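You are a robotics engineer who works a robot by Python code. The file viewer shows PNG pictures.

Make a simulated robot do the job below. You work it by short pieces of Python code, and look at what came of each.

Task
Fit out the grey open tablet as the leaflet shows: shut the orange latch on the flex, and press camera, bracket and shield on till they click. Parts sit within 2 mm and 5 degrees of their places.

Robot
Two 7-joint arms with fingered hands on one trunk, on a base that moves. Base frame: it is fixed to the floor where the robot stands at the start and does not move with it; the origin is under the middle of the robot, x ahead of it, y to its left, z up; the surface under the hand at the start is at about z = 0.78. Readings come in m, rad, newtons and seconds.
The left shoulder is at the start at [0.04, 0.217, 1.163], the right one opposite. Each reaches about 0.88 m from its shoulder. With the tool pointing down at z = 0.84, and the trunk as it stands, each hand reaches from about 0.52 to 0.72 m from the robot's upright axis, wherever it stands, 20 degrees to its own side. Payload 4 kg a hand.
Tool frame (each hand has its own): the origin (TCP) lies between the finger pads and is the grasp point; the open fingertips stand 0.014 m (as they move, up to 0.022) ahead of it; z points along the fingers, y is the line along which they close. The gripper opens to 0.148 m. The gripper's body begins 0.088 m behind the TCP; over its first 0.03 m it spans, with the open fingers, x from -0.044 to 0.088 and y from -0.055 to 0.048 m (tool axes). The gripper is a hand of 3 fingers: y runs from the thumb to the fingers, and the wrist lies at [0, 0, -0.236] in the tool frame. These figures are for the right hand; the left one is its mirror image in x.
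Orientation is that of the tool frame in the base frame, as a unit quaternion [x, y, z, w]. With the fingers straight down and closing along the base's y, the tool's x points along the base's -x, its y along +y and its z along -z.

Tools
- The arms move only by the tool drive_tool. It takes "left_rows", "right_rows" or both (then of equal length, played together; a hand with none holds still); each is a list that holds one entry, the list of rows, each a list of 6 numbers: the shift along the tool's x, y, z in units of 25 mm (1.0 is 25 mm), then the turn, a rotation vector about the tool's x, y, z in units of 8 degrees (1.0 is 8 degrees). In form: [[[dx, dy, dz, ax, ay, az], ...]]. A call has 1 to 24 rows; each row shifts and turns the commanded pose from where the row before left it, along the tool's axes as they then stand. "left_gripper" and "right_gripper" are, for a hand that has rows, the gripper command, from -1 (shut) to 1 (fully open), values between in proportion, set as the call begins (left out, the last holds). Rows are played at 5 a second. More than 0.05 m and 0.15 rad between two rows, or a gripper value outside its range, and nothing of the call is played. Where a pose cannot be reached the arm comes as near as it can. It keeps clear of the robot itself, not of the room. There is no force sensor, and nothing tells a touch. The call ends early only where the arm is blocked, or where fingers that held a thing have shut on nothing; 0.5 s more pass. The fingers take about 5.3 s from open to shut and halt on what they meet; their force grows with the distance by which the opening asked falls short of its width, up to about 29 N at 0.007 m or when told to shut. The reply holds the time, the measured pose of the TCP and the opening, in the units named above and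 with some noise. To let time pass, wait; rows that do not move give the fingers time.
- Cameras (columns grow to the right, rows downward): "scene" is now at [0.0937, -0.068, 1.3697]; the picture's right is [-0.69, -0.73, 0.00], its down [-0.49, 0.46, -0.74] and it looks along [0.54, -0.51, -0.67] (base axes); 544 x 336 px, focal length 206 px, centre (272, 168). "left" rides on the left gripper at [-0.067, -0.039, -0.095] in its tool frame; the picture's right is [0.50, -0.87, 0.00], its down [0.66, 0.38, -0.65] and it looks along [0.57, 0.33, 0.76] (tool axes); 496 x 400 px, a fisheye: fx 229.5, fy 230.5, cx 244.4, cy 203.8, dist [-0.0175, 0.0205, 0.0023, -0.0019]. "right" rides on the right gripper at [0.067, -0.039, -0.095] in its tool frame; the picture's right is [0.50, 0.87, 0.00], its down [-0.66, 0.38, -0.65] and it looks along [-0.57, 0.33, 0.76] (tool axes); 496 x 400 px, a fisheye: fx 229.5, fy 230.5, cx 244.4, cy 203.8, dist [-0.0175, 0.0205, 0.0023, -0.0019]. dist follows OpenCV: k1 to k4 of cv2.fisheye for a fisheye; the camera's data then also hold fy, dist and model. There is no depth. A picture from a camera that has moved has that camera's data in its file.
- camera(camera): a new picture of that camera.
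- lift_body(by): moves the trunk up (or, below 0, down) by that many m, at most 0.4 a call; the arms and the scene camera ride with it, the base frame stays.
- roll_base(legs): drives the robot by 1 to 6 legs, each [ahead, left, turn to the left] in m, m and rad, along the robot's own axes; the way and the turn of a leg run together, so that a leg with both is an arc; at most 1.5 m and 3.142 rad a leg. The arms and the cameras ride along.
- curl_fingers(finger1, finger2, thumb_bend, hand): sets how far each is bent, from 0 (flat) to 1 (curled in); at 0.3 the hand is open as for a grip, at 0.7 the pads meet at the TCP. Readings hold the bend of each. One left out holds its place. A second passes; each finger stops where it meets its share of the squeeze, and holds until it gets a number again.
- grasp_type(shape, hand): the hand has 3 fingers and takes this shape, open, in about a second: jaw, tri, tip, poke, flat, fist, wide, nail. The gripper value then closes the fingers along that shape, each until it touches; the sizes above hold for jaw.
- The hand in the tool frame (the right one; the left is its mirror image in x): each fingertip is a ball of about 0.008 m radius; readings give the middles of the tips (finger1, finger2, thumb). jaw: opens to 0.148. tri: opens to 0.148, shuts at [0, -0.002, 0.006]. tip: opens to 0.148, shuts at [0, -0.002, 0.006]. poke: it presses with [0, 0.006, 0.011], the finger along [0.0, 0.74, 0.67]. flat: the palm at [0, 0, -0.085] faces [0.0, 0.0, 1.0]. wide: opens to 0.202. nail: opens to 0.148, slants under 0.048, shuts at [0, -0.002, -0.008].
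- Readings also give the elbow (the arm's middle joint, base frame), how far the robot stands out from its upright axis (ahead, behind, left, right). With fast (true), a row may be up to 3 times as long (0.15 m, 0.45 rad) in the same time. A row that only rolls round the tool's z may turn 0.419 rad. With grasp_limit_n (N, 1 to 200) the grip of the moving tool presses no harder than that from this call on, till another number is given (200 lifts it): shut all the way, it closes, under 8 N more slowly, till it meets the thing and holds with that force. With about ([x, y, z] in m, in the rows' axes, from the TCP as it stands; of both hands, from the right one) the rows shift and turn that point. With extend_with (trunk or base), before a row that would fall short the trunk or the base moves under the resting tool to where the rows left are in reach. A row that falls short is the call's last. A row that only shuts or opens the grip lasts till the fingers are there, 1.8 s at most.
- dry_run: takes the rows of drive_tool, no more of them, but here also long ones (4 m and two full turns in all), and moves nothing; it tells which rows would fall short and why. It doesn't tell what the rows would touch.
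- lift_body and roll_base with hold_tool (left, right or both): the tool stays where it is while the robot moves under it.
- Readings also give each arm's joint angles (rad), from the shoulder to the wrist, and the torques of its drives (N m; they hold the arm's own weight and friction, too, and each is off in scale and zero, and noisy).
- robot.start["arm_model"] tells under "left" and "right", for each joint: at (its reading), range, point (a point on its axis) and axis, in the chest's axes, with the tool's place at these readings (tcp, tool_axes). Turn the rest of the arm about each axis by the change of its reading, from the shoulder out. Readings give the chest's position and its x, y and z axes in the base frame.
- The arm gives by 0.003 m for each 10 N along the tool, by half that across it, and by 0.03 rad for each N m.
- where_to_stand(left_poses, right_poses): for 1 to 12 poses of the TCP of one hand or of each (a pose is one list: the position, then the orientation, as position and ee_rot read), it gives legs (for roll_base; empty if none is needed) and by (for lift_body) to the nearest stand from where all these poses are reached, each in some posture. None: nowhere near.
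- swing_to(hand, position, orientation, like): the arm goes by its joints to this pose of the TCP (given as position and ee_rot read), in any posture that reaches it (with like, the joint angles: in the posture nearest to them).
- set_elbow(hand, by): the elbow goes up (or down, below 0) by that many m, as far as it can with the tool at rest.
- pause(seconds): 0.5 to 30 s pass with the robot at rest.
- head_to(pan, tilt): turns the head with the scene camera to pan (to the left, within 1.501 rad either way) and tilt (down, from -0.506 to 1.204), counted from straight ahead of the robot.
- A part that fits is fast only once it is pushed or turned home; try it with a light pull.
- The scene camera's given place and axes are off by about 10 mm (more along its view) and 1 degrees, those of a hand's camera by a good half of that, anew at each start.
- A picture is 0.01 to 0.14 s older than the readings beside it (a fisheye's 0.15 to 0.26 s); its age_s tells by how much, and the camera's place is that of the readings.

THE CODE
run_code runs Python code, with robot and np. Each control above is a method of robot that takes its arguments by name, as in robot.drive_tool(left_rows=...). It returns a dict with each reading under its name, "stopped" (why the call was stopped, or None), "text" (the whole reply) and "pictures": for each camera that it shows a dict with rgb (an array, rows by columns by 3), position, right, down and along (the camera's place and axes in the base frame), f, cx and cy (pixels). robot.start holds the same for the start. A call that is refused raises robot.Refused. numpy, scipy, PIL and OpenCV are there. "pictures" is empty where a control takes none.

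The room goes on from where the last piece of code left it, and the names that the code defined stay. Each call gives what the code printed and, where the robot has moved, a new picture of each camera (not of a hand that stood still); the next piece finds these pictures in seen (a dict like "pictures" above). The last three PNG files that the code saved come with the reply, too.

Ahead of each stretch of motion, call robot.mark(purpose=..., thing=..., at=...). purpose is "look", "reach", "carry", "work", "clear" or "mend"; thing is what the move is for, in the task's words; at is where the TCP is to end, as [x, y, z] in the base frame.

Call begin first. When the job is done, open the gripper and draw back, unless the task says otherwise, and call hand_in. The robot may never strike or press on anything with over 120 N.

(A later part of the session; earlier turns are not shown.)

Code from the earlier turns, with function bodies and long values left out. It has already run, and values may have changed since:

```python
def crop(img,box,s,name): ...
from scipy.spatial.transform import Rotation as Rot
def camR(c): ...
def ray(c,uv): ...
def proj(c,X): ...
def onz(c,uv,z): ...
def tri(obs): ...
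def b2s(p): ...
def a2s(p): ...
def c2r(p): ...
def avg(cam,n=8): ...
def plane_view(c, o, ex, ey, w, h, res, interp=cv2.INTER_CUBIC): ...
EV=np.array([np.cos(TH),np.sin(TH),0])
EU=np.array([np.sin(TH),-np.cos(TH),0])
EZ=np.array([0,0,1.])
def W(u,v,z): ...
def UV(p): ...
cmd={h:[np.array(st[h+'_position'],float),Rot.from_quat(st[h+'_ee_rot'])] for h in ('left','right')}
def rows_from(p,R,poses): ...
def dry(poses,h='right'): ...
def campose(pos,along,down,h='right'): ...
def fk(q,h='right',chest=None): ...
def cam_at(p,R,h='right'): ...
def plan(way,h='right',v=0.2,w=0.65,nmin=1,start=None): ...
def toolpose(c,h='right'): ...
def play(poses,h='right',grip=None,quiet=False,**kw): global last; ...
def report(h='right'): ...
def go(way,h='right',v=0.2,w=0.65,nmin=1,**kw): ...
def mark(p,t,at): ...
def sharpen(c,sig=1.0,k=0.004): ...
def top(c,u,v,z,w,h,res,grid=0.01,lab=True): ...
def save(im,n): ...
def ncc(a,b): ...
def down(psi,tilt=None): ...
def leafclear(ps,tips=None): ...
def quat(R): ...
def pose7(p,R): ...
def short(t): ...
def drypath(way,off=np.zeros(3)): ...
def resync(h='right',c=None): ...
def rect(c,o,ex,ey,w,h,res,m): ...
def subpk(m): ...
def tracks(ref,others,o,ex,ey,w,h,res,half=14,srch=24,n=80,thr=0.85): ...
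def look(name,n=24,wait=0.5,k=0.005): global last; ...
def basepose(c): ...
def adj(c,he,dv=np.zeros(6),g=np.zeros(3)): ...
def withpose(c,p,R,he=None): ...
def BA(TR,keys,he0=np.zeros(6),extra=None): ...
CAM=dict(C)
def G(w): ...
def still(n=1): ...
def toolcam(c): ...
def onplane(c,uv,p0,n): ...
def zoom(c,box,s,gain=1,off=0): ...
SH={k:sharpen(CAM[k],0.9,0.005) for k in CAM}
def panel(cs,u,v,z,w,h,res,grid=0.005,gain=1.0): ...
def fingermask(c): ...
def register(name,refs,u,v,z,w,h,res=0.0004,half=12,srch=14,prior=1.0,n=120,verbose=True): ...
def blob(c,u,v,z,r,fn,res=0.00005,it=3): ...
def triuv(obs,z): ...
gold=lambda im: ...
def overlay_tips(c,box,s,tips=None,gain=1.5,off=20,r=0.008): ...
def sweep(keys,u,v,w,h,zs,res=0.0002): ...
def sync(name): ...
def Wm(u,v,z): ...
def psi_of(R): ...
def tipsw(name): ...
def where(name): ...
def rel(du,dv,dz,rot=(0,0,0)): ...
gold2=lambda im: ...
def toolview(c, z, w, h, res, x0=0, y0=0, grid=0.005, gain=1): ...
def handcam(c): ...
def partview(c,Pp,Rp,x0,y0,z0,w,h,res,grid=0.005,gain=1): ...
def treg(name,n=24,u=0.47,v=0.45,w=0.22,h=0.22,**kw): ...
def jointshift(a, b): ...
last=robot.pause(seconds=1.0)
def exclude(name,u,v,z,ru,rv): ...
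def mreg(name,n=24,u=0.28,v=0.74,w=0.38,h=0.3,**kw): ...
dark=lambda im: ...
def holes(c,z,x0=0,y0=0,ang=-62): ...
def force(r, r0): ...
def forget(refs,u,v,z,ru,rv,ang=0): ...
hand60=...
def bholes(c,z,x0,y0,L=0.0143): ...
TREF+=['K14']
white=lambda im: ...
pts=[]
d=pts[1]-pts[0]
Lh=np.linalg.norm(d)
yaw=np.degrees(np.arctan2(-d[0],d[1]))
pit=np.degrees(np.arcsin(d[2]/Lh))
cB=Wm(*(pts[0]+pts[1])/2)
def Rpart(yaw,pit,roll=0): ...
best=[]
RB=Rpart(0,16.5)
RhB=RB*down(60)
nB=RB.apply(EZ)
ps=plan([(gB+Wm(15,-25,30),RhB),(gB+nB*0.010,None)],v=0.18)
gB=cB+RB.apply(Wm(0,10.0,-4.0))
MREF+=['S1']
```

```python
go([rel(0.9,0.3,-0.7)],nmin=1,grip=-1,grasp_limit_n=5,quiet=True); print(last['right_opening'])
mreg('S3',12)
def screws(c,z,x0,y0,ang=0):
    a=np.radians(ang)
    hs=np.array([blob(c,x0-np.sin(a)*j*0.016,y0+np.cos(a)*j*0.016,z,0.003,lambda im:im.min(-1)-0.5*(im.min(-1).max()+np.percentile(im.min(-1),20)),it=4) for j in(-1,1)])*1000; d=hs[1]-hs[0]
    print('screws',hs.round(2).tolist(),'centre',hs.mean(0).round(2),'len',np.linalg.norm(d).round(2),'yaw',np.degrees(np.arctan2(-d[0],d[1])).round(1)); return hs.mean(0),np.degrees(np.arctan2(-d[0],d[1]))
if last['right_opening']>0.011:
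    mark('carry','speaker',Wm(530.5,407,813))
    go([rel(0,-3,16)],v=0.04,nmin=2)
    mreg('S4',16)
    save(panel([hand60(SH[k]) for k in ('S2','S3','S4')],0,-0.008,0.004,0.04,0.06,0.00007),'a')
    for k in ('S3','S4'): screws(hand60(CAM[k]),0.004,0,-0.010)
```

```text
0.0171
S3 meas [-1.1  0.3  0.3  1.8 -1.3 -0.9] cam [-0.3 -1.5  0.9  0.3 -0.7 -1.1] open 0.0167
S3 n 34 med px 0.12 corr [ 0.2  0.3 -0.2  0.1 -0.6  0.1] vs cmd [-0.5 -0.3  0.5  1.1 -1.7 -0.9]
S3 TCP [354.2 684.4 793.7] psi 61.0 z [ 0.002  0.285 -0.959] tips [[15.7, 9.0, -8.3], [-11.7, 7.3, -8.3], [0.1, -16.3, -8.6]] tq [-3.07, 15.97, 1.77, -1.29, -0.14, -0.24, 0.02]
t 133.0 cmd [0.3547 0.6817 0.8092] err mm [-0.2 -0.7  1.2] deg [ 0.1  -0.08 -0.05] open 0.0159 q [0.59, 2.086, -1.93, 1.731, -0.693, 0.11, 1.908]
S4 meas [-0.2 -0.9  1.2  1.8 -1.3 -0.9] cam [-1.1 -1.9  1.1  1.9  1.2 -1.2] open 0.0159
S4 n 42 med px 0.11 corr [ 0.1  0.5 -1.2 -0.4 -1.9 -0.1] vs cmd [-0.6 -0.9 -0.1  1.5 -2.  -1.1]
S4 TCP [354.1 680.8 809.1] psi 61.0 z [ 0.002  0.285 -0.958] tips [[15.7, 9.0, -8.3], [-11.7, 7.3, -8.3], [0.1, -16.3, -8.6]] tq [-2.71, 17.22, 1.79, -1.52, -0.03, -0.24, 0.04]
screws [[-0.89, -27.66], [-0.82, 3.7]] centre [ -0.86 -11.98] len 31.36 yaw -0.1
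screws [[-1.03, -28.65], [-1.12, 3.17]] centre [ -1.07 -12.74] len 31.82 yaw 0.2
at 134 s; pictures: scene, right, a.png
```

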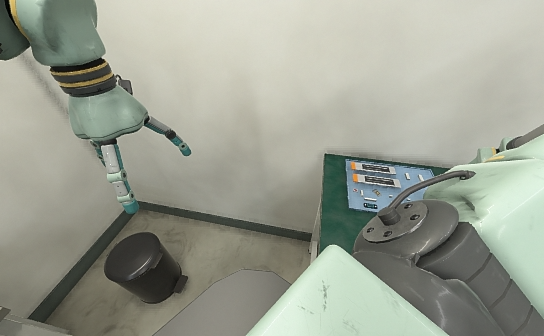

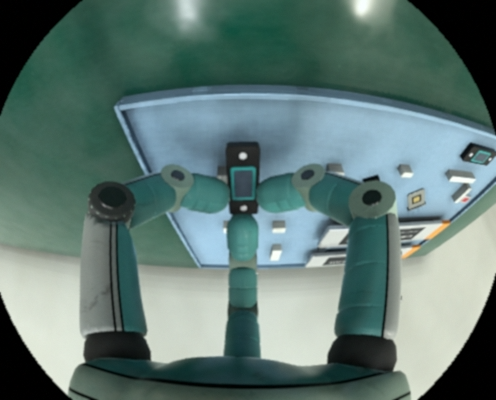

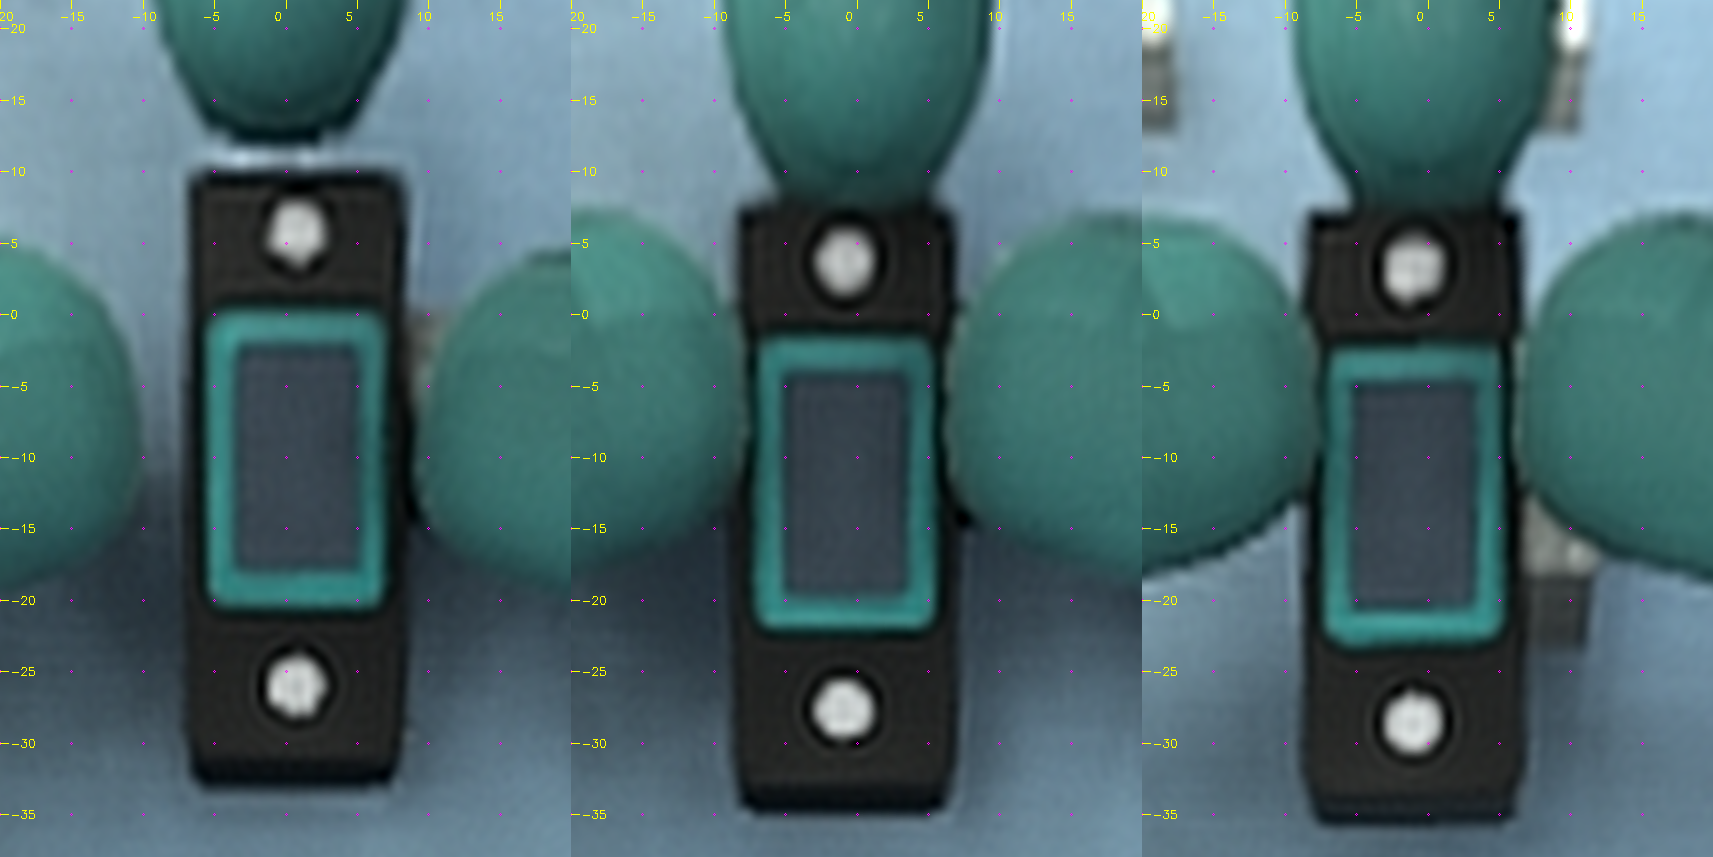

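```python
save(panel(['K12','K14'],0.5305,0.3965,0.8095,0.04,0.056,0.00006,gain=1.3),'b')
sync('S4')
tg=(Wm(531.6,409.3,821),down(59.6))
ps=plan([(Wm(372,650,832),Rpart(0,13)*down(60)),(Wm(520,428,834),down(59.6)),tg],v=0.18); t=short(dry(ps+[(Wm(531.6,409.3,812),down(59.6))])); print(t,leafclear(ps).min())
if t.startswith('every'):
    play(ps)
    TREF+=['K12']
    treg('S5',24,u=0.47,v=0.45,w=0.26)
    screws(hand60(CAM['S5']),0.004,-0.001,-0.0127)
    save(panel(['S5'],0.5305,0.402,0.8095,0.05,0.07,0.00007,gain=1.3),'a')
```

```text
every row is in reach 0.052
t 136.0 cmd [0.5316 0.4093 0.821 ] err mm [-0.3  0.7 -0.5] deg [ 0.15  0.21 -0.26] open 0.0159 q [1.094, 2.573, -2.44, 1.566, -0.942, 0.672, 1.232]
S5 meas [-0.4  0.5 -0.4  2.6  3.7 -4.5] cam [ 0.1 -0.8  0.2  3.8  1.2 -3. ] open 0.0159
S5 n 43 med px 0.14 corr [-0.4 -0.3  0.9 -1.9  0.1  2. ] vs cmd [-0.5 -0.5  0.8  1.3  2.6 -1.7]
S5 TCP [531.1 408.8 821.8] psi 59.5 z [-0.003  0.001 -1.   ] tips [[15.7, 9.0, -8.3], [-10.9, 6.7, -8.7], [0.1, -16.3, -8.6]] tq [-13.64, 6.36, 2.52, -1.88, -0.09, -0.12, 0.07]
screws [[-0.07, -28.31], [-1.43, 2.34]] centre [ -0.75 -12.98] len 30.68 yaw 2.5
at 137 s; pictures: scene, right, b.png, a.png
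```

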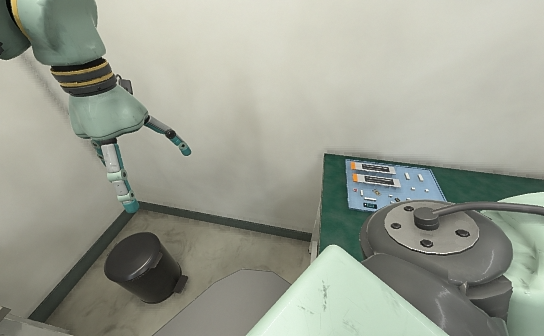

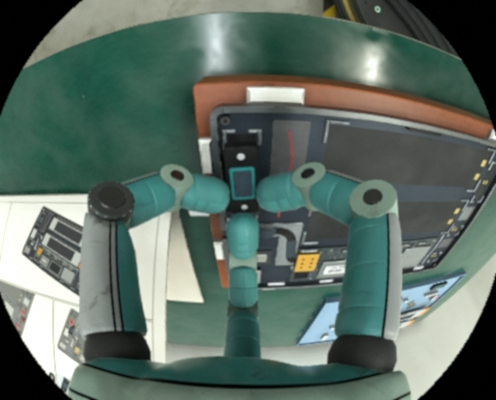

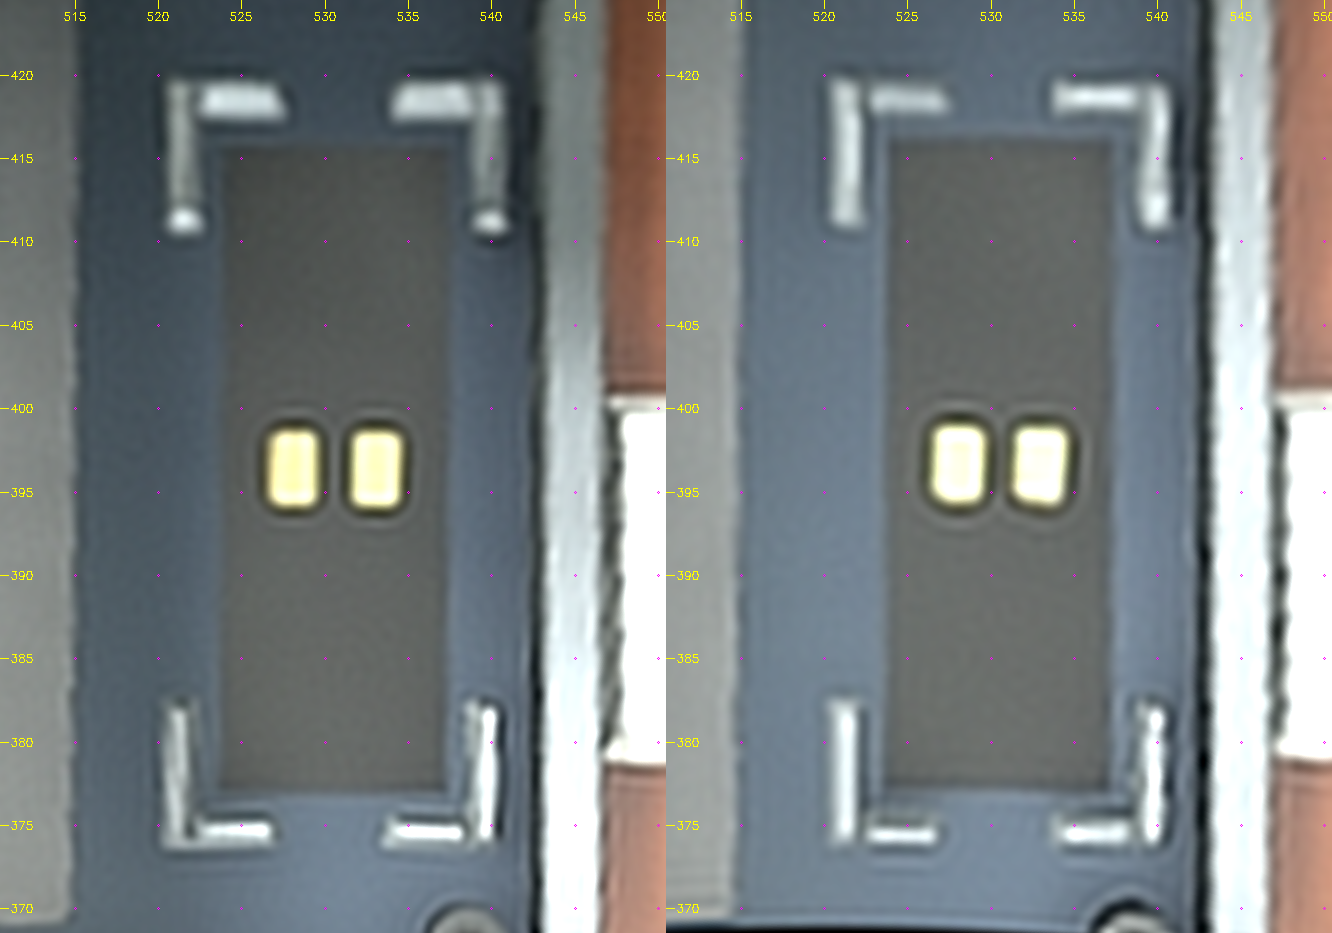

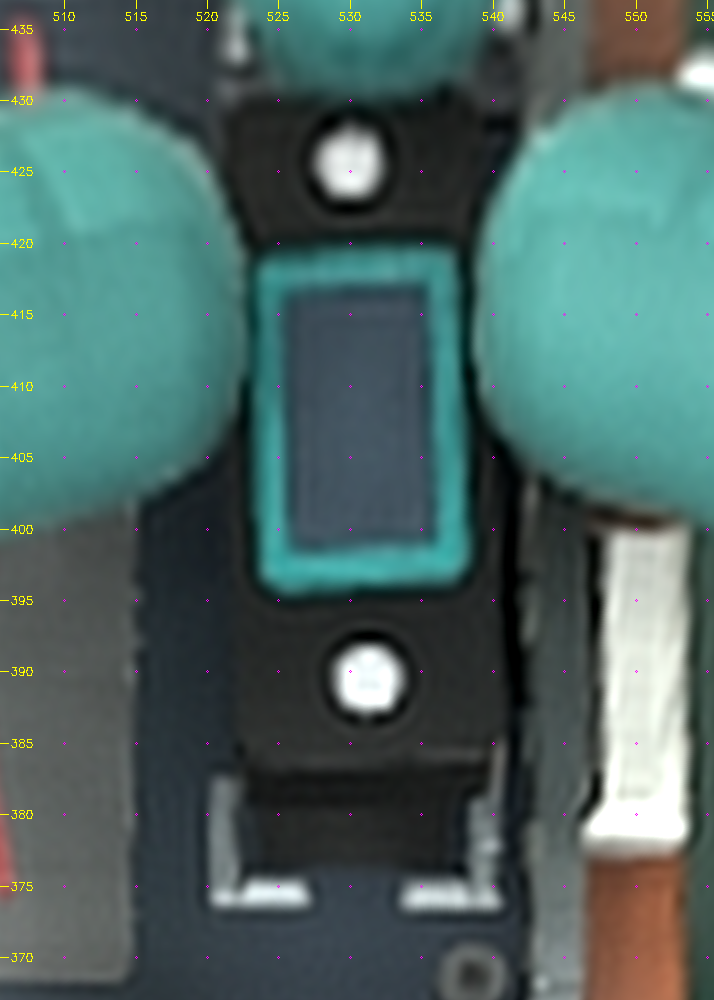

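```python
sync('S5')
go([(Wm(531.9,409.6,817),down(57.3)),(Wm(531.9,409.6,813.2),None)],v=0.018)
treg('S6',16,u=0.47,v=0.45,w=0.26)
screws(hand60(CAM['S6']),0.004,-0.001,-0.0127)
screws(CAM['S6'],UV(CAM['S6']['tp'])[2]+0.0042,0.5305,0.3966)
save(panel(['S6'],0.5305,0.402,0.8095,0.05,0.07,0.00007,gain=1.5),'a')
```

```text
t 137.6 cmd [0.5319 0.4096 0.8132] err mm [0.3 0.5 0.6] deg [-0.09  0.13  0.04] open 0.0159 q [1.11, 2.553, -2.459, 1.55, -0.93, 0.66, 1.269]
S6 meas [-0.   0.5  0.6 -1.6  2.3  0.8] cam [ 0.2  1.1 -0.6  3.   2.7  0.2] open 0.0159
S6 n 42 med px 0.14 corr [ 0.1  0.2  0.4 -1.6 -0.8  1.6] vs cmd [ 0.1  1.   0.4 -0.9  1.7  2.1]
S6 TCP [532.  410.6 813.6] psi 57.4 z [-0.002 -0.001 -1.   ] tips [[15.7, 9.0, -8.3], [-12.1, 6.3, -8.8], [0.1, -16.3, -8.6]] tq [-13.19, 6.69, 2.57, -2.18, -0.13, -0.05, 0.02]
screws [[-0.15, -28.21], [-1.58, 2.31]] centre [ -0.87 -12.95] len 30.56 yaw 2.7
screws [[530.61, 382.35], [530.56, 412.83]] centre [530.59 397.59] len 30.48 yaw 0.1
at 138 s; pictures: scene, right, a.png
```

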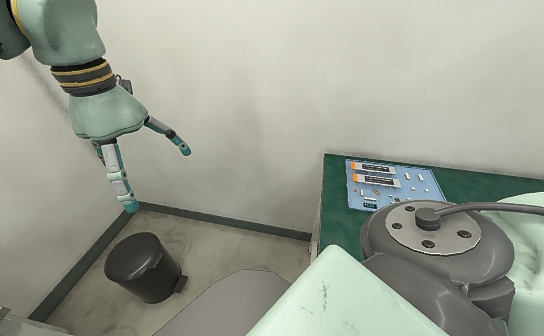

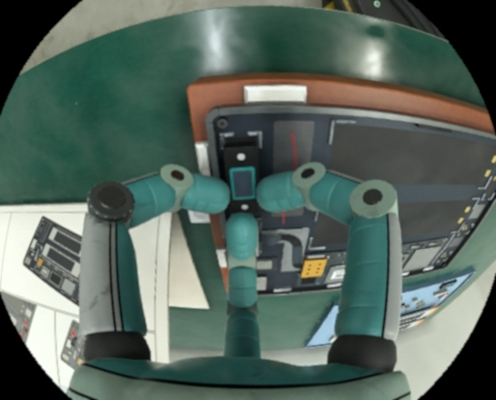

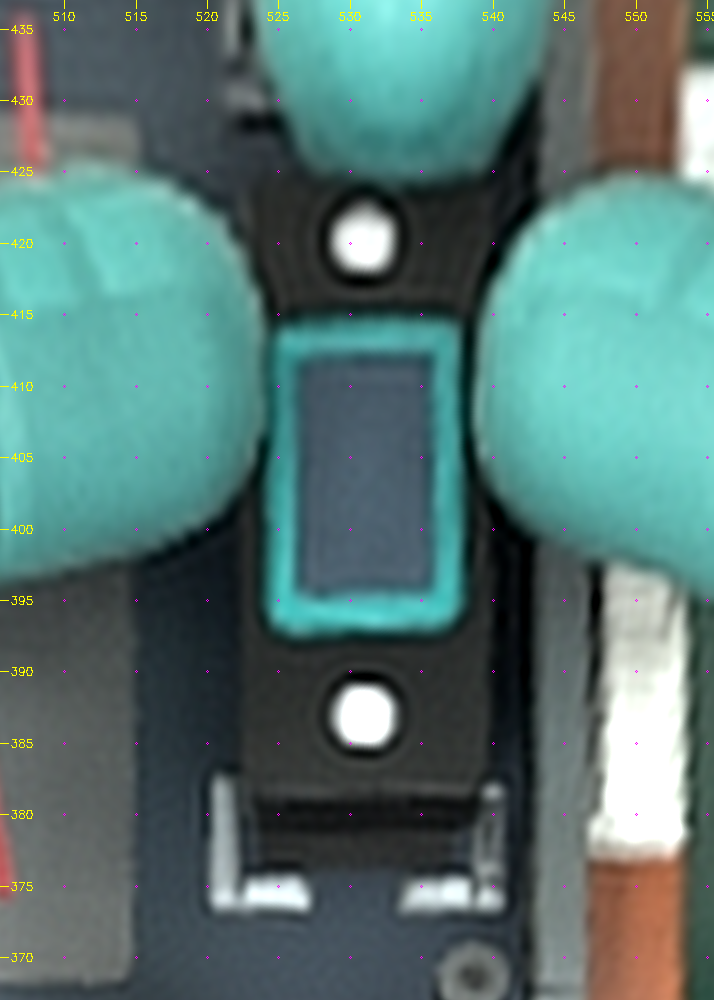

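```python
go([rel(0,-0.9,-1.3)],v=0.01,nmin=2,quiet=True)
mark('clear','speaker',cmd['right'][0])
play(still(1),grip=G(0.023))
treg('S7',24,u=0.47,v=0.45,w=0.26)
screws(CAM['S7'],0.812,0.5305,0.3966)
save(panel(['S7'],0.5305,0.402,0.8095,0.05,0.07,0.00007,gain=1.5),'a')
```

```text
t 140.2 cmd [0.5319 0.4087 0.8119] err mm [ 0.9  0.9 -0.5] deg [-0.09  0.13  0.04] open 0.0229 q [1.114, 2.553, -2.463, 1.548, -0.93, 0.658, 1.269]
S7 meas [ 0.9  0.9 -0.5 -1.6  2.3  0.8] cam [0.6 1.3 1.2 2.3 2.1 1.5] open 0.0227
S7 n 41 med px 0.16 corr [-0.4 -0.2  0.3 -1.6 -1.   1.7] vs cmd [ 0.3  0.9  0.6 -1.2  1.2  2.8]
S7 TCP [532.2 409.6 812.5] psi 57.5 z [-0.001 -0.001 -1.   ] tips [[16.4, 10.2, -8.1], [-15.0, 10.0, -8.1], [-0.6, -19.1, -9.6]] tq [-12.83, 6.43, 2.59, -1.95, -0.15, -0.08, 0.01]
screws [[530.81, 381.2], [530.63, 413.27]] centre [530.72 397.23] len 32.08 yaw 0.3
at 141 s; pictures: scene, right, a.png
```

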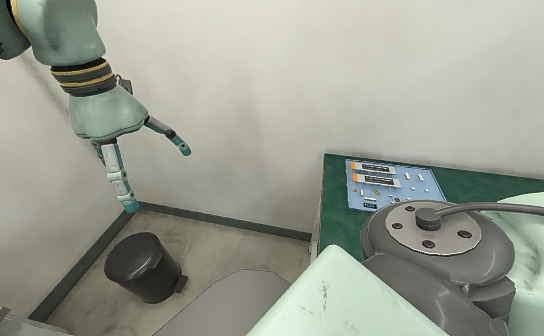

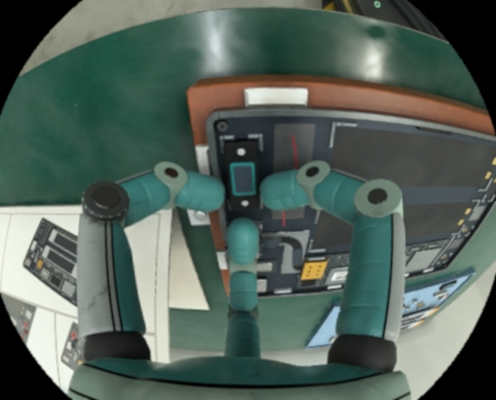

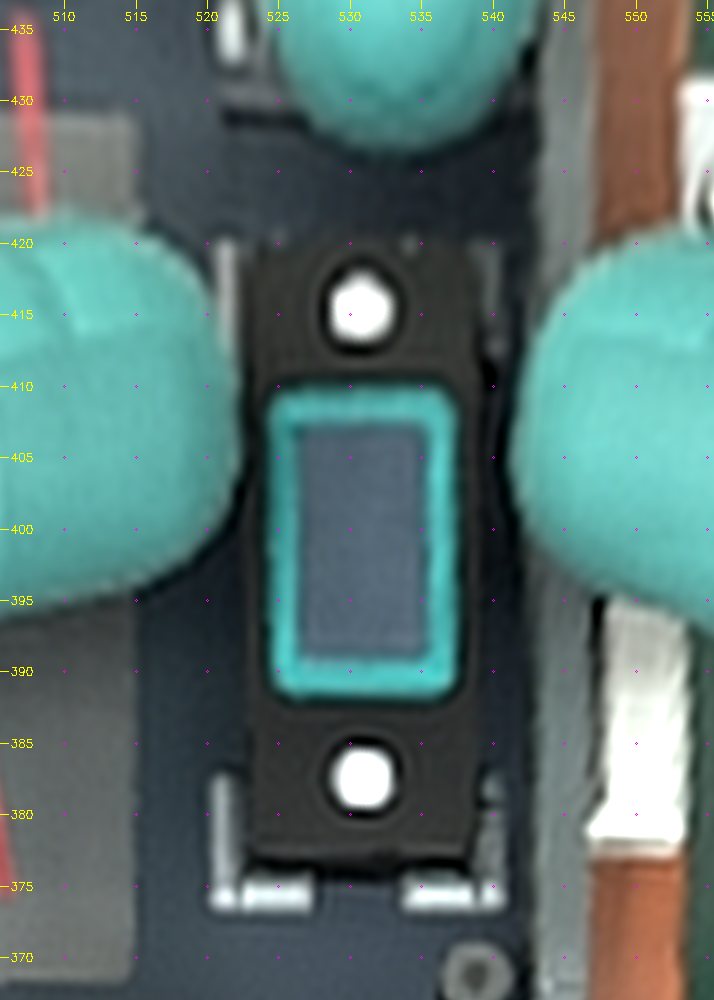

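```python
TREF+=['S7']; forget([k for k in TREF if k!='S7'],530.6,397,811,8,21)
sync('S7')
tg=(Wm(133,650.7,798),down(150))
ps=plan([rel(0,0,22),(Wm(480,440,850),down(66)),(Wm(160,634,835),down(146)),tg],v=0.2); t=short(dry(ps)); print(len(ps),t,leafclear(ps).min())
if t.startswith('every'):
    mark('reach','speaker',Wm(136,650.7,787))
    play(ps,grip=G(0.002))
    forget(MREF,353.8,674,795,9,22)
    mreg('U1',24,u=0.2,v=0.72,w=0.26,h=0.26)
    save(panel(['U1'],0.16,0.68,0.789,0.13,0.12,0.00011,0.01),'a')
```

```text
16 every row is in reach 0.055
t 144.5 cmd [0.133  0.6507 0.798 ] err mm [ 0.1 -0.1 -1.4] deg [-0.02 -0.16 -0.09] open 0.0 q [-0.272, 2.033, -0.897, 1.997, -1.543, 0.387, 1.552]
U1 meas [ 0.4  2.5 -2.2 -1.6 -1.2  0.3] cam [ 0.4  3.2 -3.1 -1.7  1.6 -1.4] open 0.0
U1 n 40 med px 0.08 corr [ 0.4 -2.  -0.5  0.7  0.1  0.4] vs cmd [ 0.8  0.9 -3.2 -0.9  0.3 -0.1]
U1 TCP [133.8 651.6 794.8] psi 150.0 z [-0.    -0.001 -1.   ] tips [[7.2, 4.6, -6.4], [-6.7, 3.5, -6.8], [-0.1, -7.9, -7.2]] tq [4.5, 17.27, 1.95, -0.49, -0.16, -0.12, 0.1]
at 145 s; pictures: scene, right, a.png
```

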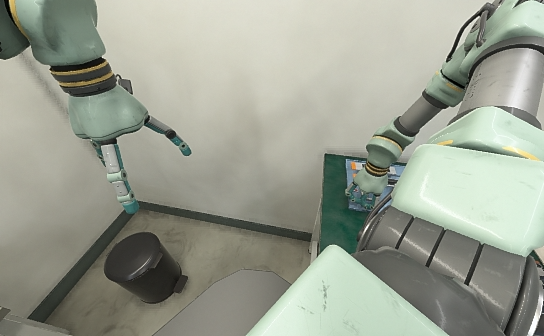

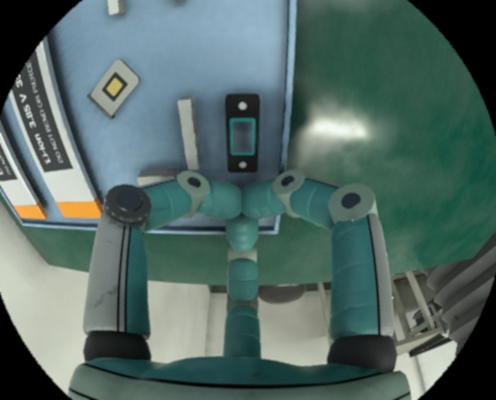

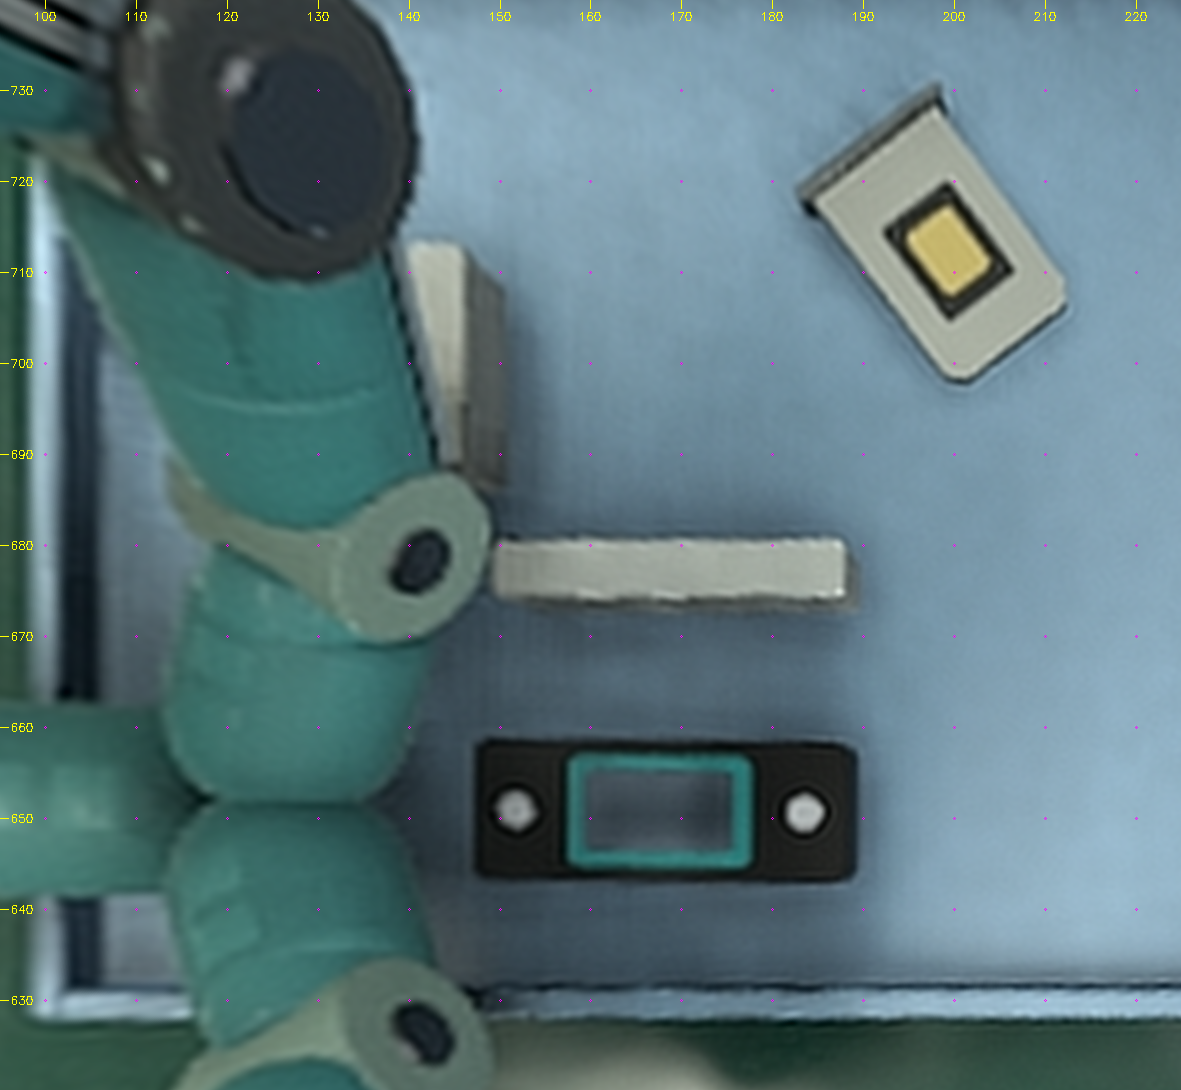

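```python
MREF+=['U1']; forget(MREF,168,650.7,788,21,8.5)
sync('U1')
mark('work','speaker',Wm(176.5,651.2,787.2))
go([(Wm(135,650.8,787.3),down(150))],v=0.025,nmin=2,quiet=True)
go([(Wm(138,650.8,787.2),down(150)),(Wm(176.5,651.2,787.2),down(162))],v=0.03)
mreg('U2',16,u=0.2,v=0.72,w=0.26,h=0.26)
screws(CAM['U2'],0.789,0.206,0.6575,-78)
save(panel(['U2'],0.2,0.67,0.789,0.11,0.1,0.00011,0.01),'a')
```

```text
t 148.4 cmd [0.1765 0.6512 0.7872] err mm [-0.6 -1.4  3. ] deg [-0.24  0.09 -0.35] open 0.0 q [-0.141, 2.009, -1.094, 1.95, -1.403, 0.344, 1.134]
U2 meas [-0.6 -1.4  3.  -4.2  1.6 -6. ] cam [-0.7 -0.3  3.  -3.3  4.7 -7.3] open 0.0
U2 n 49 med px 0.08 corr [ 0.  -0.1 -1.3 -0.5  0.  -1.2] vs cmd [-0.6 -0.9  1.7 -4.2  3.1 -7.8]
U2 TCP [175.9 650.3 788.9] psi 161.6 z [-0.003 -0.004 -1.   ] tips [[7.0, 3.1, -7.7], [-6.7, 3.5, -6.8], [-0.1, -7.9, -7.2]] tq [3.16, 17.61, 1.48, -0.31, -0.12, -0.11, 0.01]
screws [[189.55, 651.37], [219.83, 653.75]] centre [204.69 652.56] len 30.37 yaw -85.5
at 149 s; pictures: scene, right, a.png
```

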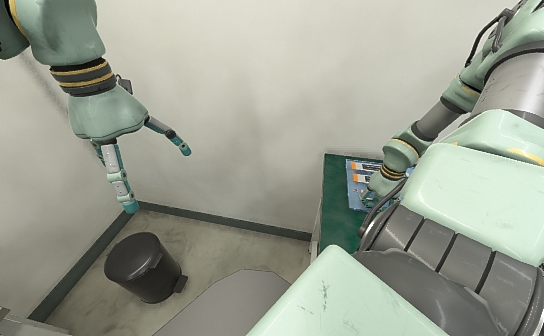

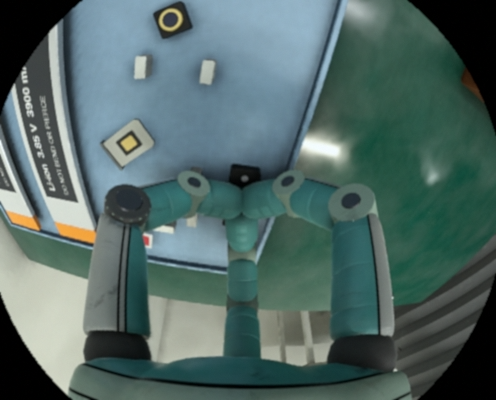

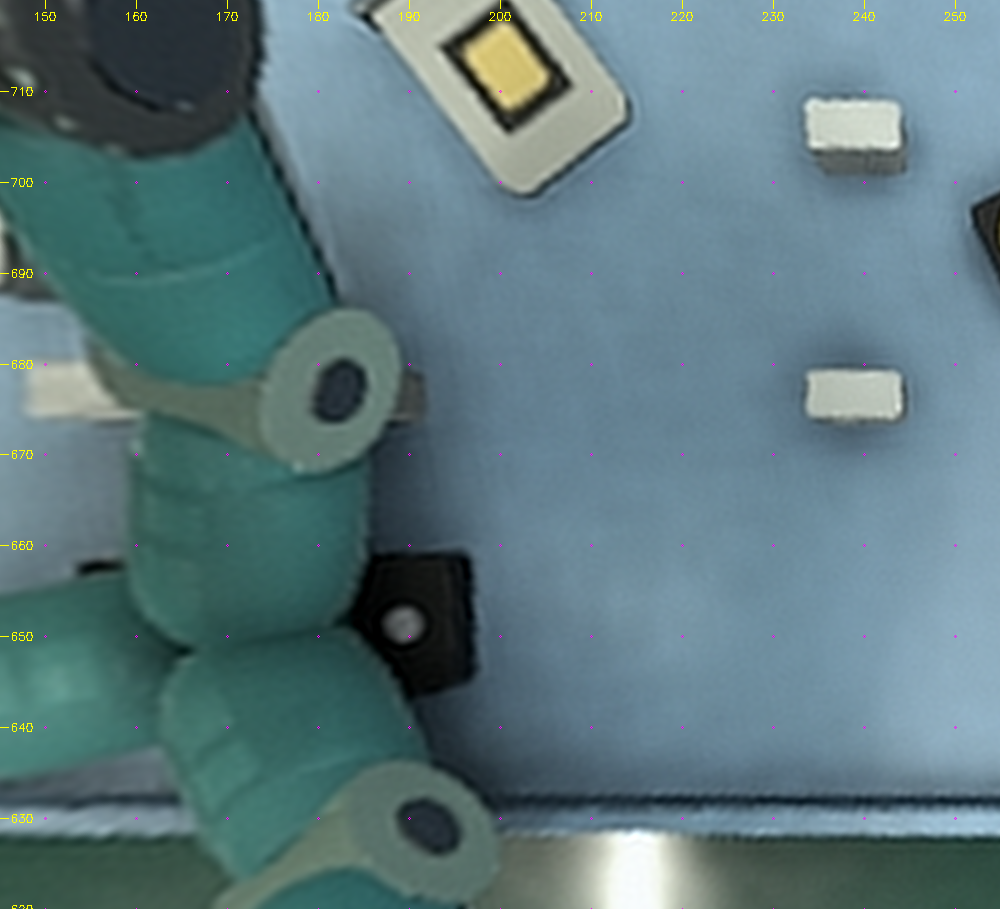

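```python
MREF+=['U2']; forget(['U2'],173,651,788,22,9)
mark('mend','speaker',Wm(139.5,650.8,786.3))
go([rel(0,0,5),(Wm(141,650.8,792.5),down(150)),(Wm(139.5,650.8,786.3),None)],v=0.06)
mreg('U3',16,u=0.2,v=0.72,w=0.26,h=0.26); print(tipsw('U3'))
screws(CAM['U3'],0.789,0.173,0.651,-90)
save(panel(['U3'],0.17,0.66,0.789,0.1,0.07,0.0001,0.01),'a')
```

```text
t 150.8 cmd [0.1395 0.6508 0.7863] err mm [-0.6 -1.   2.3] deg [-0.07  0.09  0.27] open 0.0 q [-0.302, 2.025, -0.906, 1.986, -1.541, 0.342, 1.562]
U3 meas [-0.6 -1.   2.2 -1.2  1.6  2.9] cam [-1.  -0.1  2.3 -0.8  5.3  2.9] open 0.0
U3 n 48 med px 0.07 corr [ 0.6  0.1 -0.7 -1.2  0.2 -0.9] vs cmd [-0.2 -0.5  1.6 -2.2  3.7  2. ]
U3 TCP [139.3 650.3 787.9] psi 150.1 z [-0.004 -0.002 -1.   ] tips [[7.0, 3.1, -7.7], [-6.7, 3.5, -6.8], [-0.1, -7.9, -7.2]] tq [4.19, 17.01, 1.98, -0.31, -0.12, -0.04, 0.05]
[[143.8343 644.1344 795.5754]
 [131.7537 650.6123 794.7058]
 [143.1579 657.2083 795.0492]]
screws [[157.55, 650.23], [189.22, 651.04]] centre [173.39 650.64] len 31.68 yaw -88.5
at 151 s; pictures: scene, right, a.png
```

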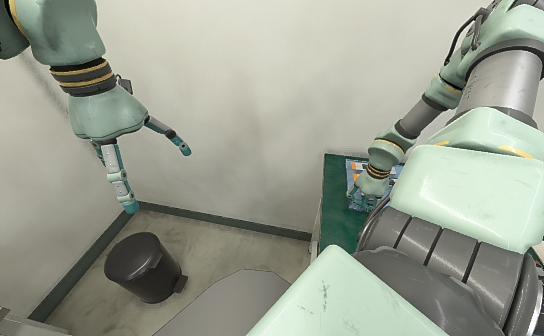

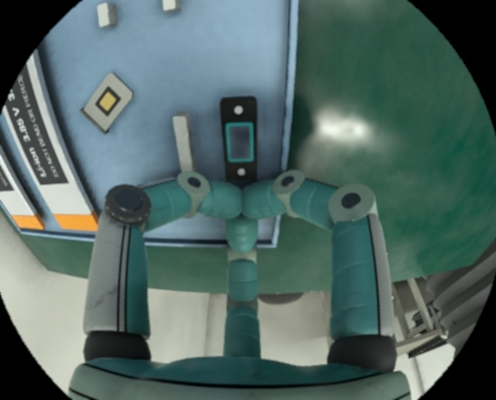

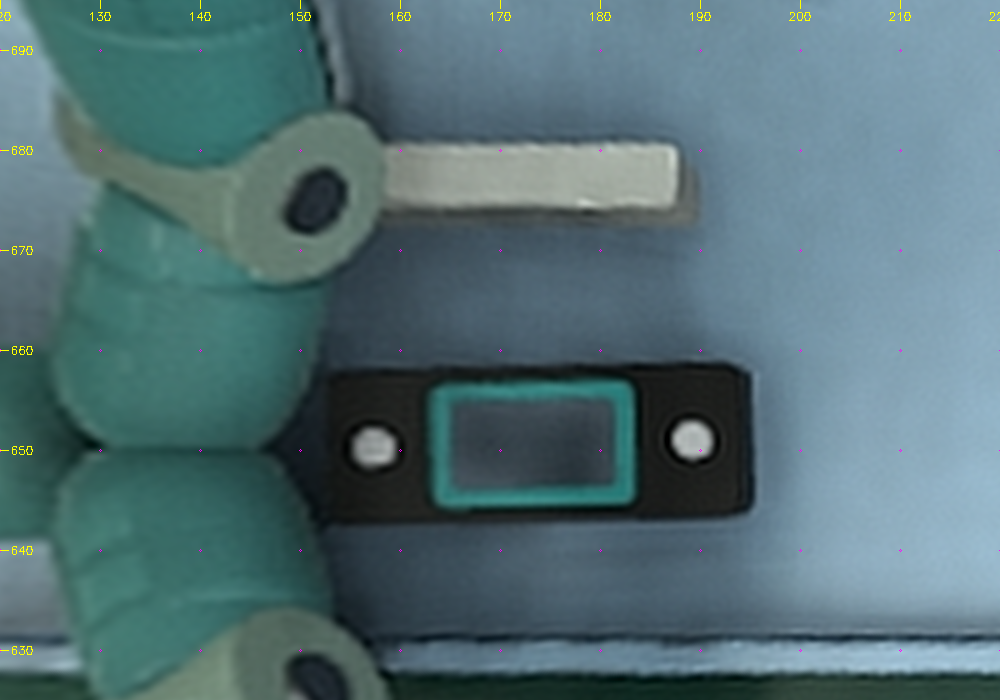

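```python
MREF+=['U3']; forget(['U3'],173.4,650.6,788,22,9)
go([rel(0.5,0,-2.3)],v=0.02,nmin=1,quiet=True)
go([rel(15,0,0,(0,0,5))],v=0.025)
mreg('U4',16,u=0.2,v=0.72,w=0.26,h=0.26)
screws(CAM['U4'],0.7885,0.185,0.6525,-85)
save(panel(['U4'],0.18,0.66,0.7885,0.1,0.07,0.0001,0.01),'a')
```

```text
t 153.1 cmd [0.155  0.6508 0.784 ] err mm [-1.2 -1.7  2.4] deg [-0.23  0.1  -0.06] open 0.0 q [-0.253, 2.014, -0.972, 1.967, -1.478, 0.335, 1.384]
U4 meas [-1.1 -1.9  2.5 -4.1  1.8 -1.1] cam [-2.   0.2  2.4 -3.   5.   1. ] open 0.0
U4 n 55 med px 0.06 corr [ 0.3  0.5 -0.3 -0.6  0.2 -0.1] vs cmd [-1.2 -0.3  2.2 -4.1  3.6 -0.2]
U4 TCP [153.8 650.5 786.2] psi 155.0 z [-0.004 -0.004 -1.   ] tips [[6.0, 4.4, -6.8], [-6.5, 3.7, -7.3], [0.7, -6.6, -8.0]] tq [2.68, 17.14, 0.99, -0.07, -0.21, 0.04, 0.05]
screws [[168.39, 651.93], [200.21, 653.99]] centre [184.3  652.96] len 31.88 yaw -86.3
at 154 s; pictures: scene, right, a.png
```

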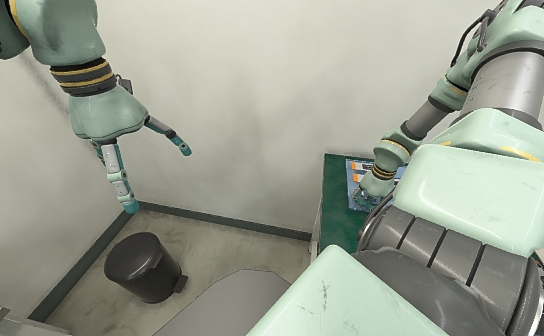

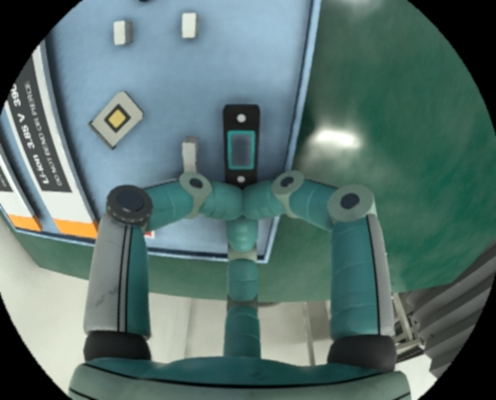

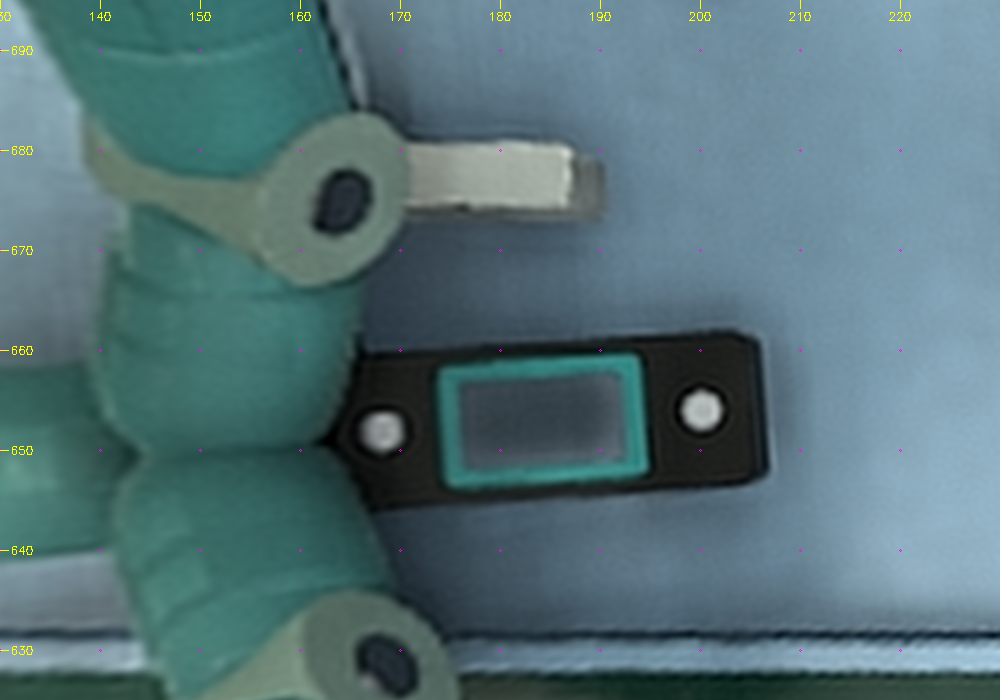

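```python
mark('work','speaker',Wm(177,651.3,786.2))
go([rel(23,0.9,0.1,(0,0,8))],v=0.03,quiet=True)
cmd['right'][0]=cmd['right'][0]+Wm(-1,-0.4,1.8)
mark('reach','speaker',Wm(197,655.5,784.5))
go([rel(-1,0,7),(Wm(195,655,795),None),(Wm(197,655.5,793),None)],v=0.05,grip=G(0.024))
mreg('U5',16,u=0.2,v=0.72,w=0.26,h=0.26)
cA,yA=screws(CAM['U5'],0.7885,0.2065,0.6578,-78)
save(panel(['U5'],0.2,0.66,0.7885,0.1,0.07,0.0001,0.01),'a')
```

```text
t 156.6 cmd [0.197  0.6555 0.793 ] err mm [-0.4 -0.6  1.4] deg [-0.24  0.09 -0.17] open 0.0238 q [-0.045, 2.009, -1.194, 1.911, -1.288, 0.365, 0.935]
U5 meas [-0.3 -0.6  1.4 -4.2  1.5 -2.9] cam [-0.6  1.1  1.2 -1.6  5.   0.6] open 0.0238
U5 n 60 med px 0.13 corr [ 0.4 -0.5 -0.9 -1.9 -1.4 -2.2] vs cmd [-0.  -0.2  0.4 -4.8  1.8 -3.4]
U5 TCP [197.  655.3 793.4] psi 162.8 z [-0.002 -0.005 -1.   ] tips [[16.7, 9.1, -7.4], [-17.5, 9.3, -8.0], [-0.2, -19.6, -8.3]] tq [1.87, 18.8, 2.49, -0.43, -0.14, -0.06, 0.03]
screws [[189.67, 658.1], [221.22, 663.08]] centre [205.44 660.59] len 31.94 yaw -81.0
at 157 s; pictures: scene, right, a.png
```

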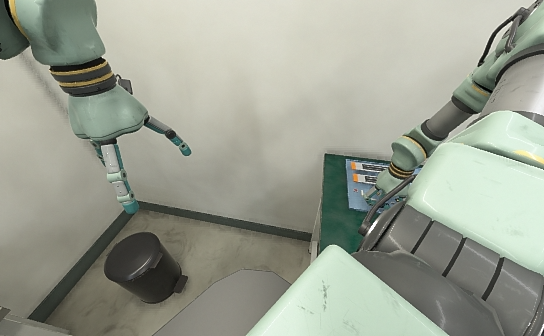

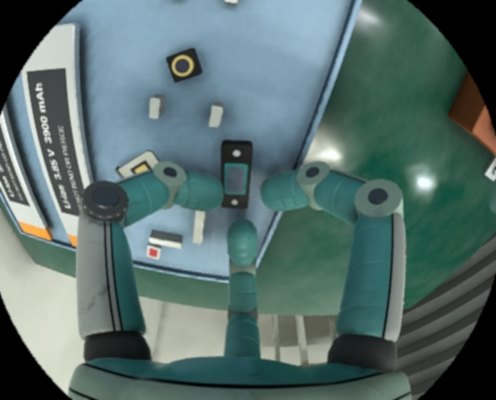

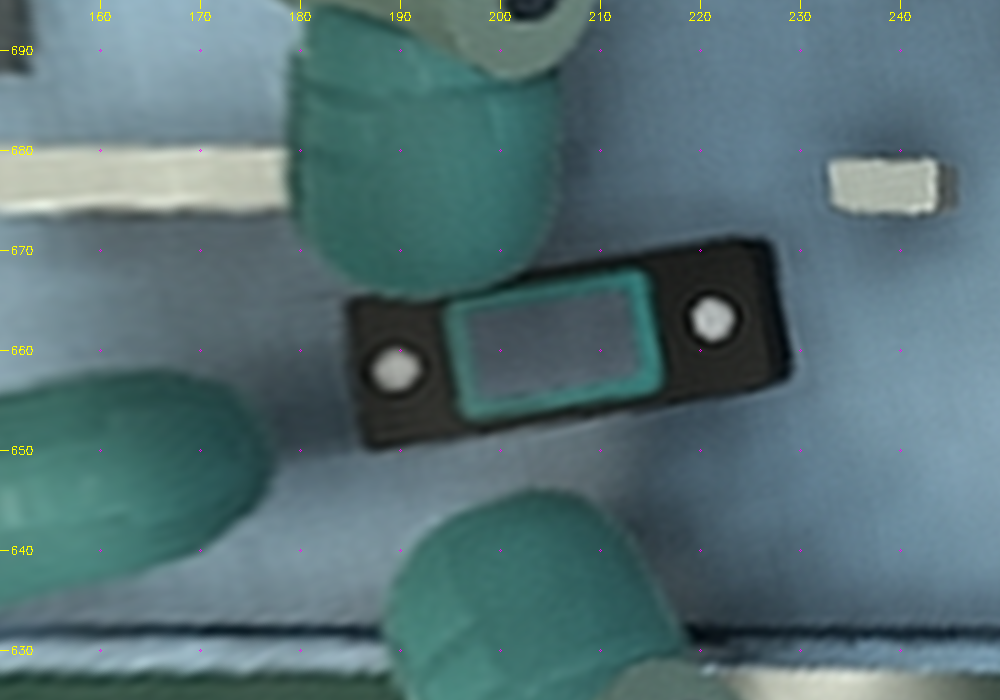

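```python
MREF=['M1','M3','N1','Q4','K1','K6','S1','U1','U2','U3','U5']
sync('U5')
go([(Wm(195.6,659.0,790.5),down(159)),(Wm(195.6,659.0,784.3),None)],v=0.02)
mreg('U6',12,u=0.2,v=0.72,w=0.26,h=0.26)
screws(hand60(CAM['U6']),0.7885-UV(CAM['U6']['tp'])[2],0,-0.01)
save(panel(['U6'],0.2,0.66,0.7885,0.07,0.06,0.0001,0.01),'a')
```

```text
t 158.0 cmd [0.1956 0.659  0.7843] err mm [ 0.4 -1.1  1. ] deg [0.09 0.08 0.04] open 0.0238 q [-0.082, 1.988, -1.168, 1.89, -1.295, 0.347, 1.021]
U6 meas [ 0.3 -1.4  1.   1.5  1.3  3.4] cam [0.3 1.4 0.6 0.7 2.4 3.3] open 0.0238
U6 n 59 med px 0.11 corr [-0.4 -0.6 -0.6 -3.1 -1.2 -1.5] vs cmd [-0.1 -0.6  0.2 -2.   0.7  1.9]
U6 TCP [195.5 658.4 784.5] psi 159.1 z [-0.001 -0.002 -1.   ] tips [[16.7, 9.1, -7.4], [-17.5, 9.3, -8.0], [-0.2, -19.6, -8.3]] tq [2.34, 19.41, 2.1, -0.5, -0.1, -0.01, 0.01]
screws [[0.44, -26.18], [0.45, 6.05]] centre [  0.45 -10.06] len 32.23 yaw -0.0
at 158 s; pictures: scene, right, a.png
```

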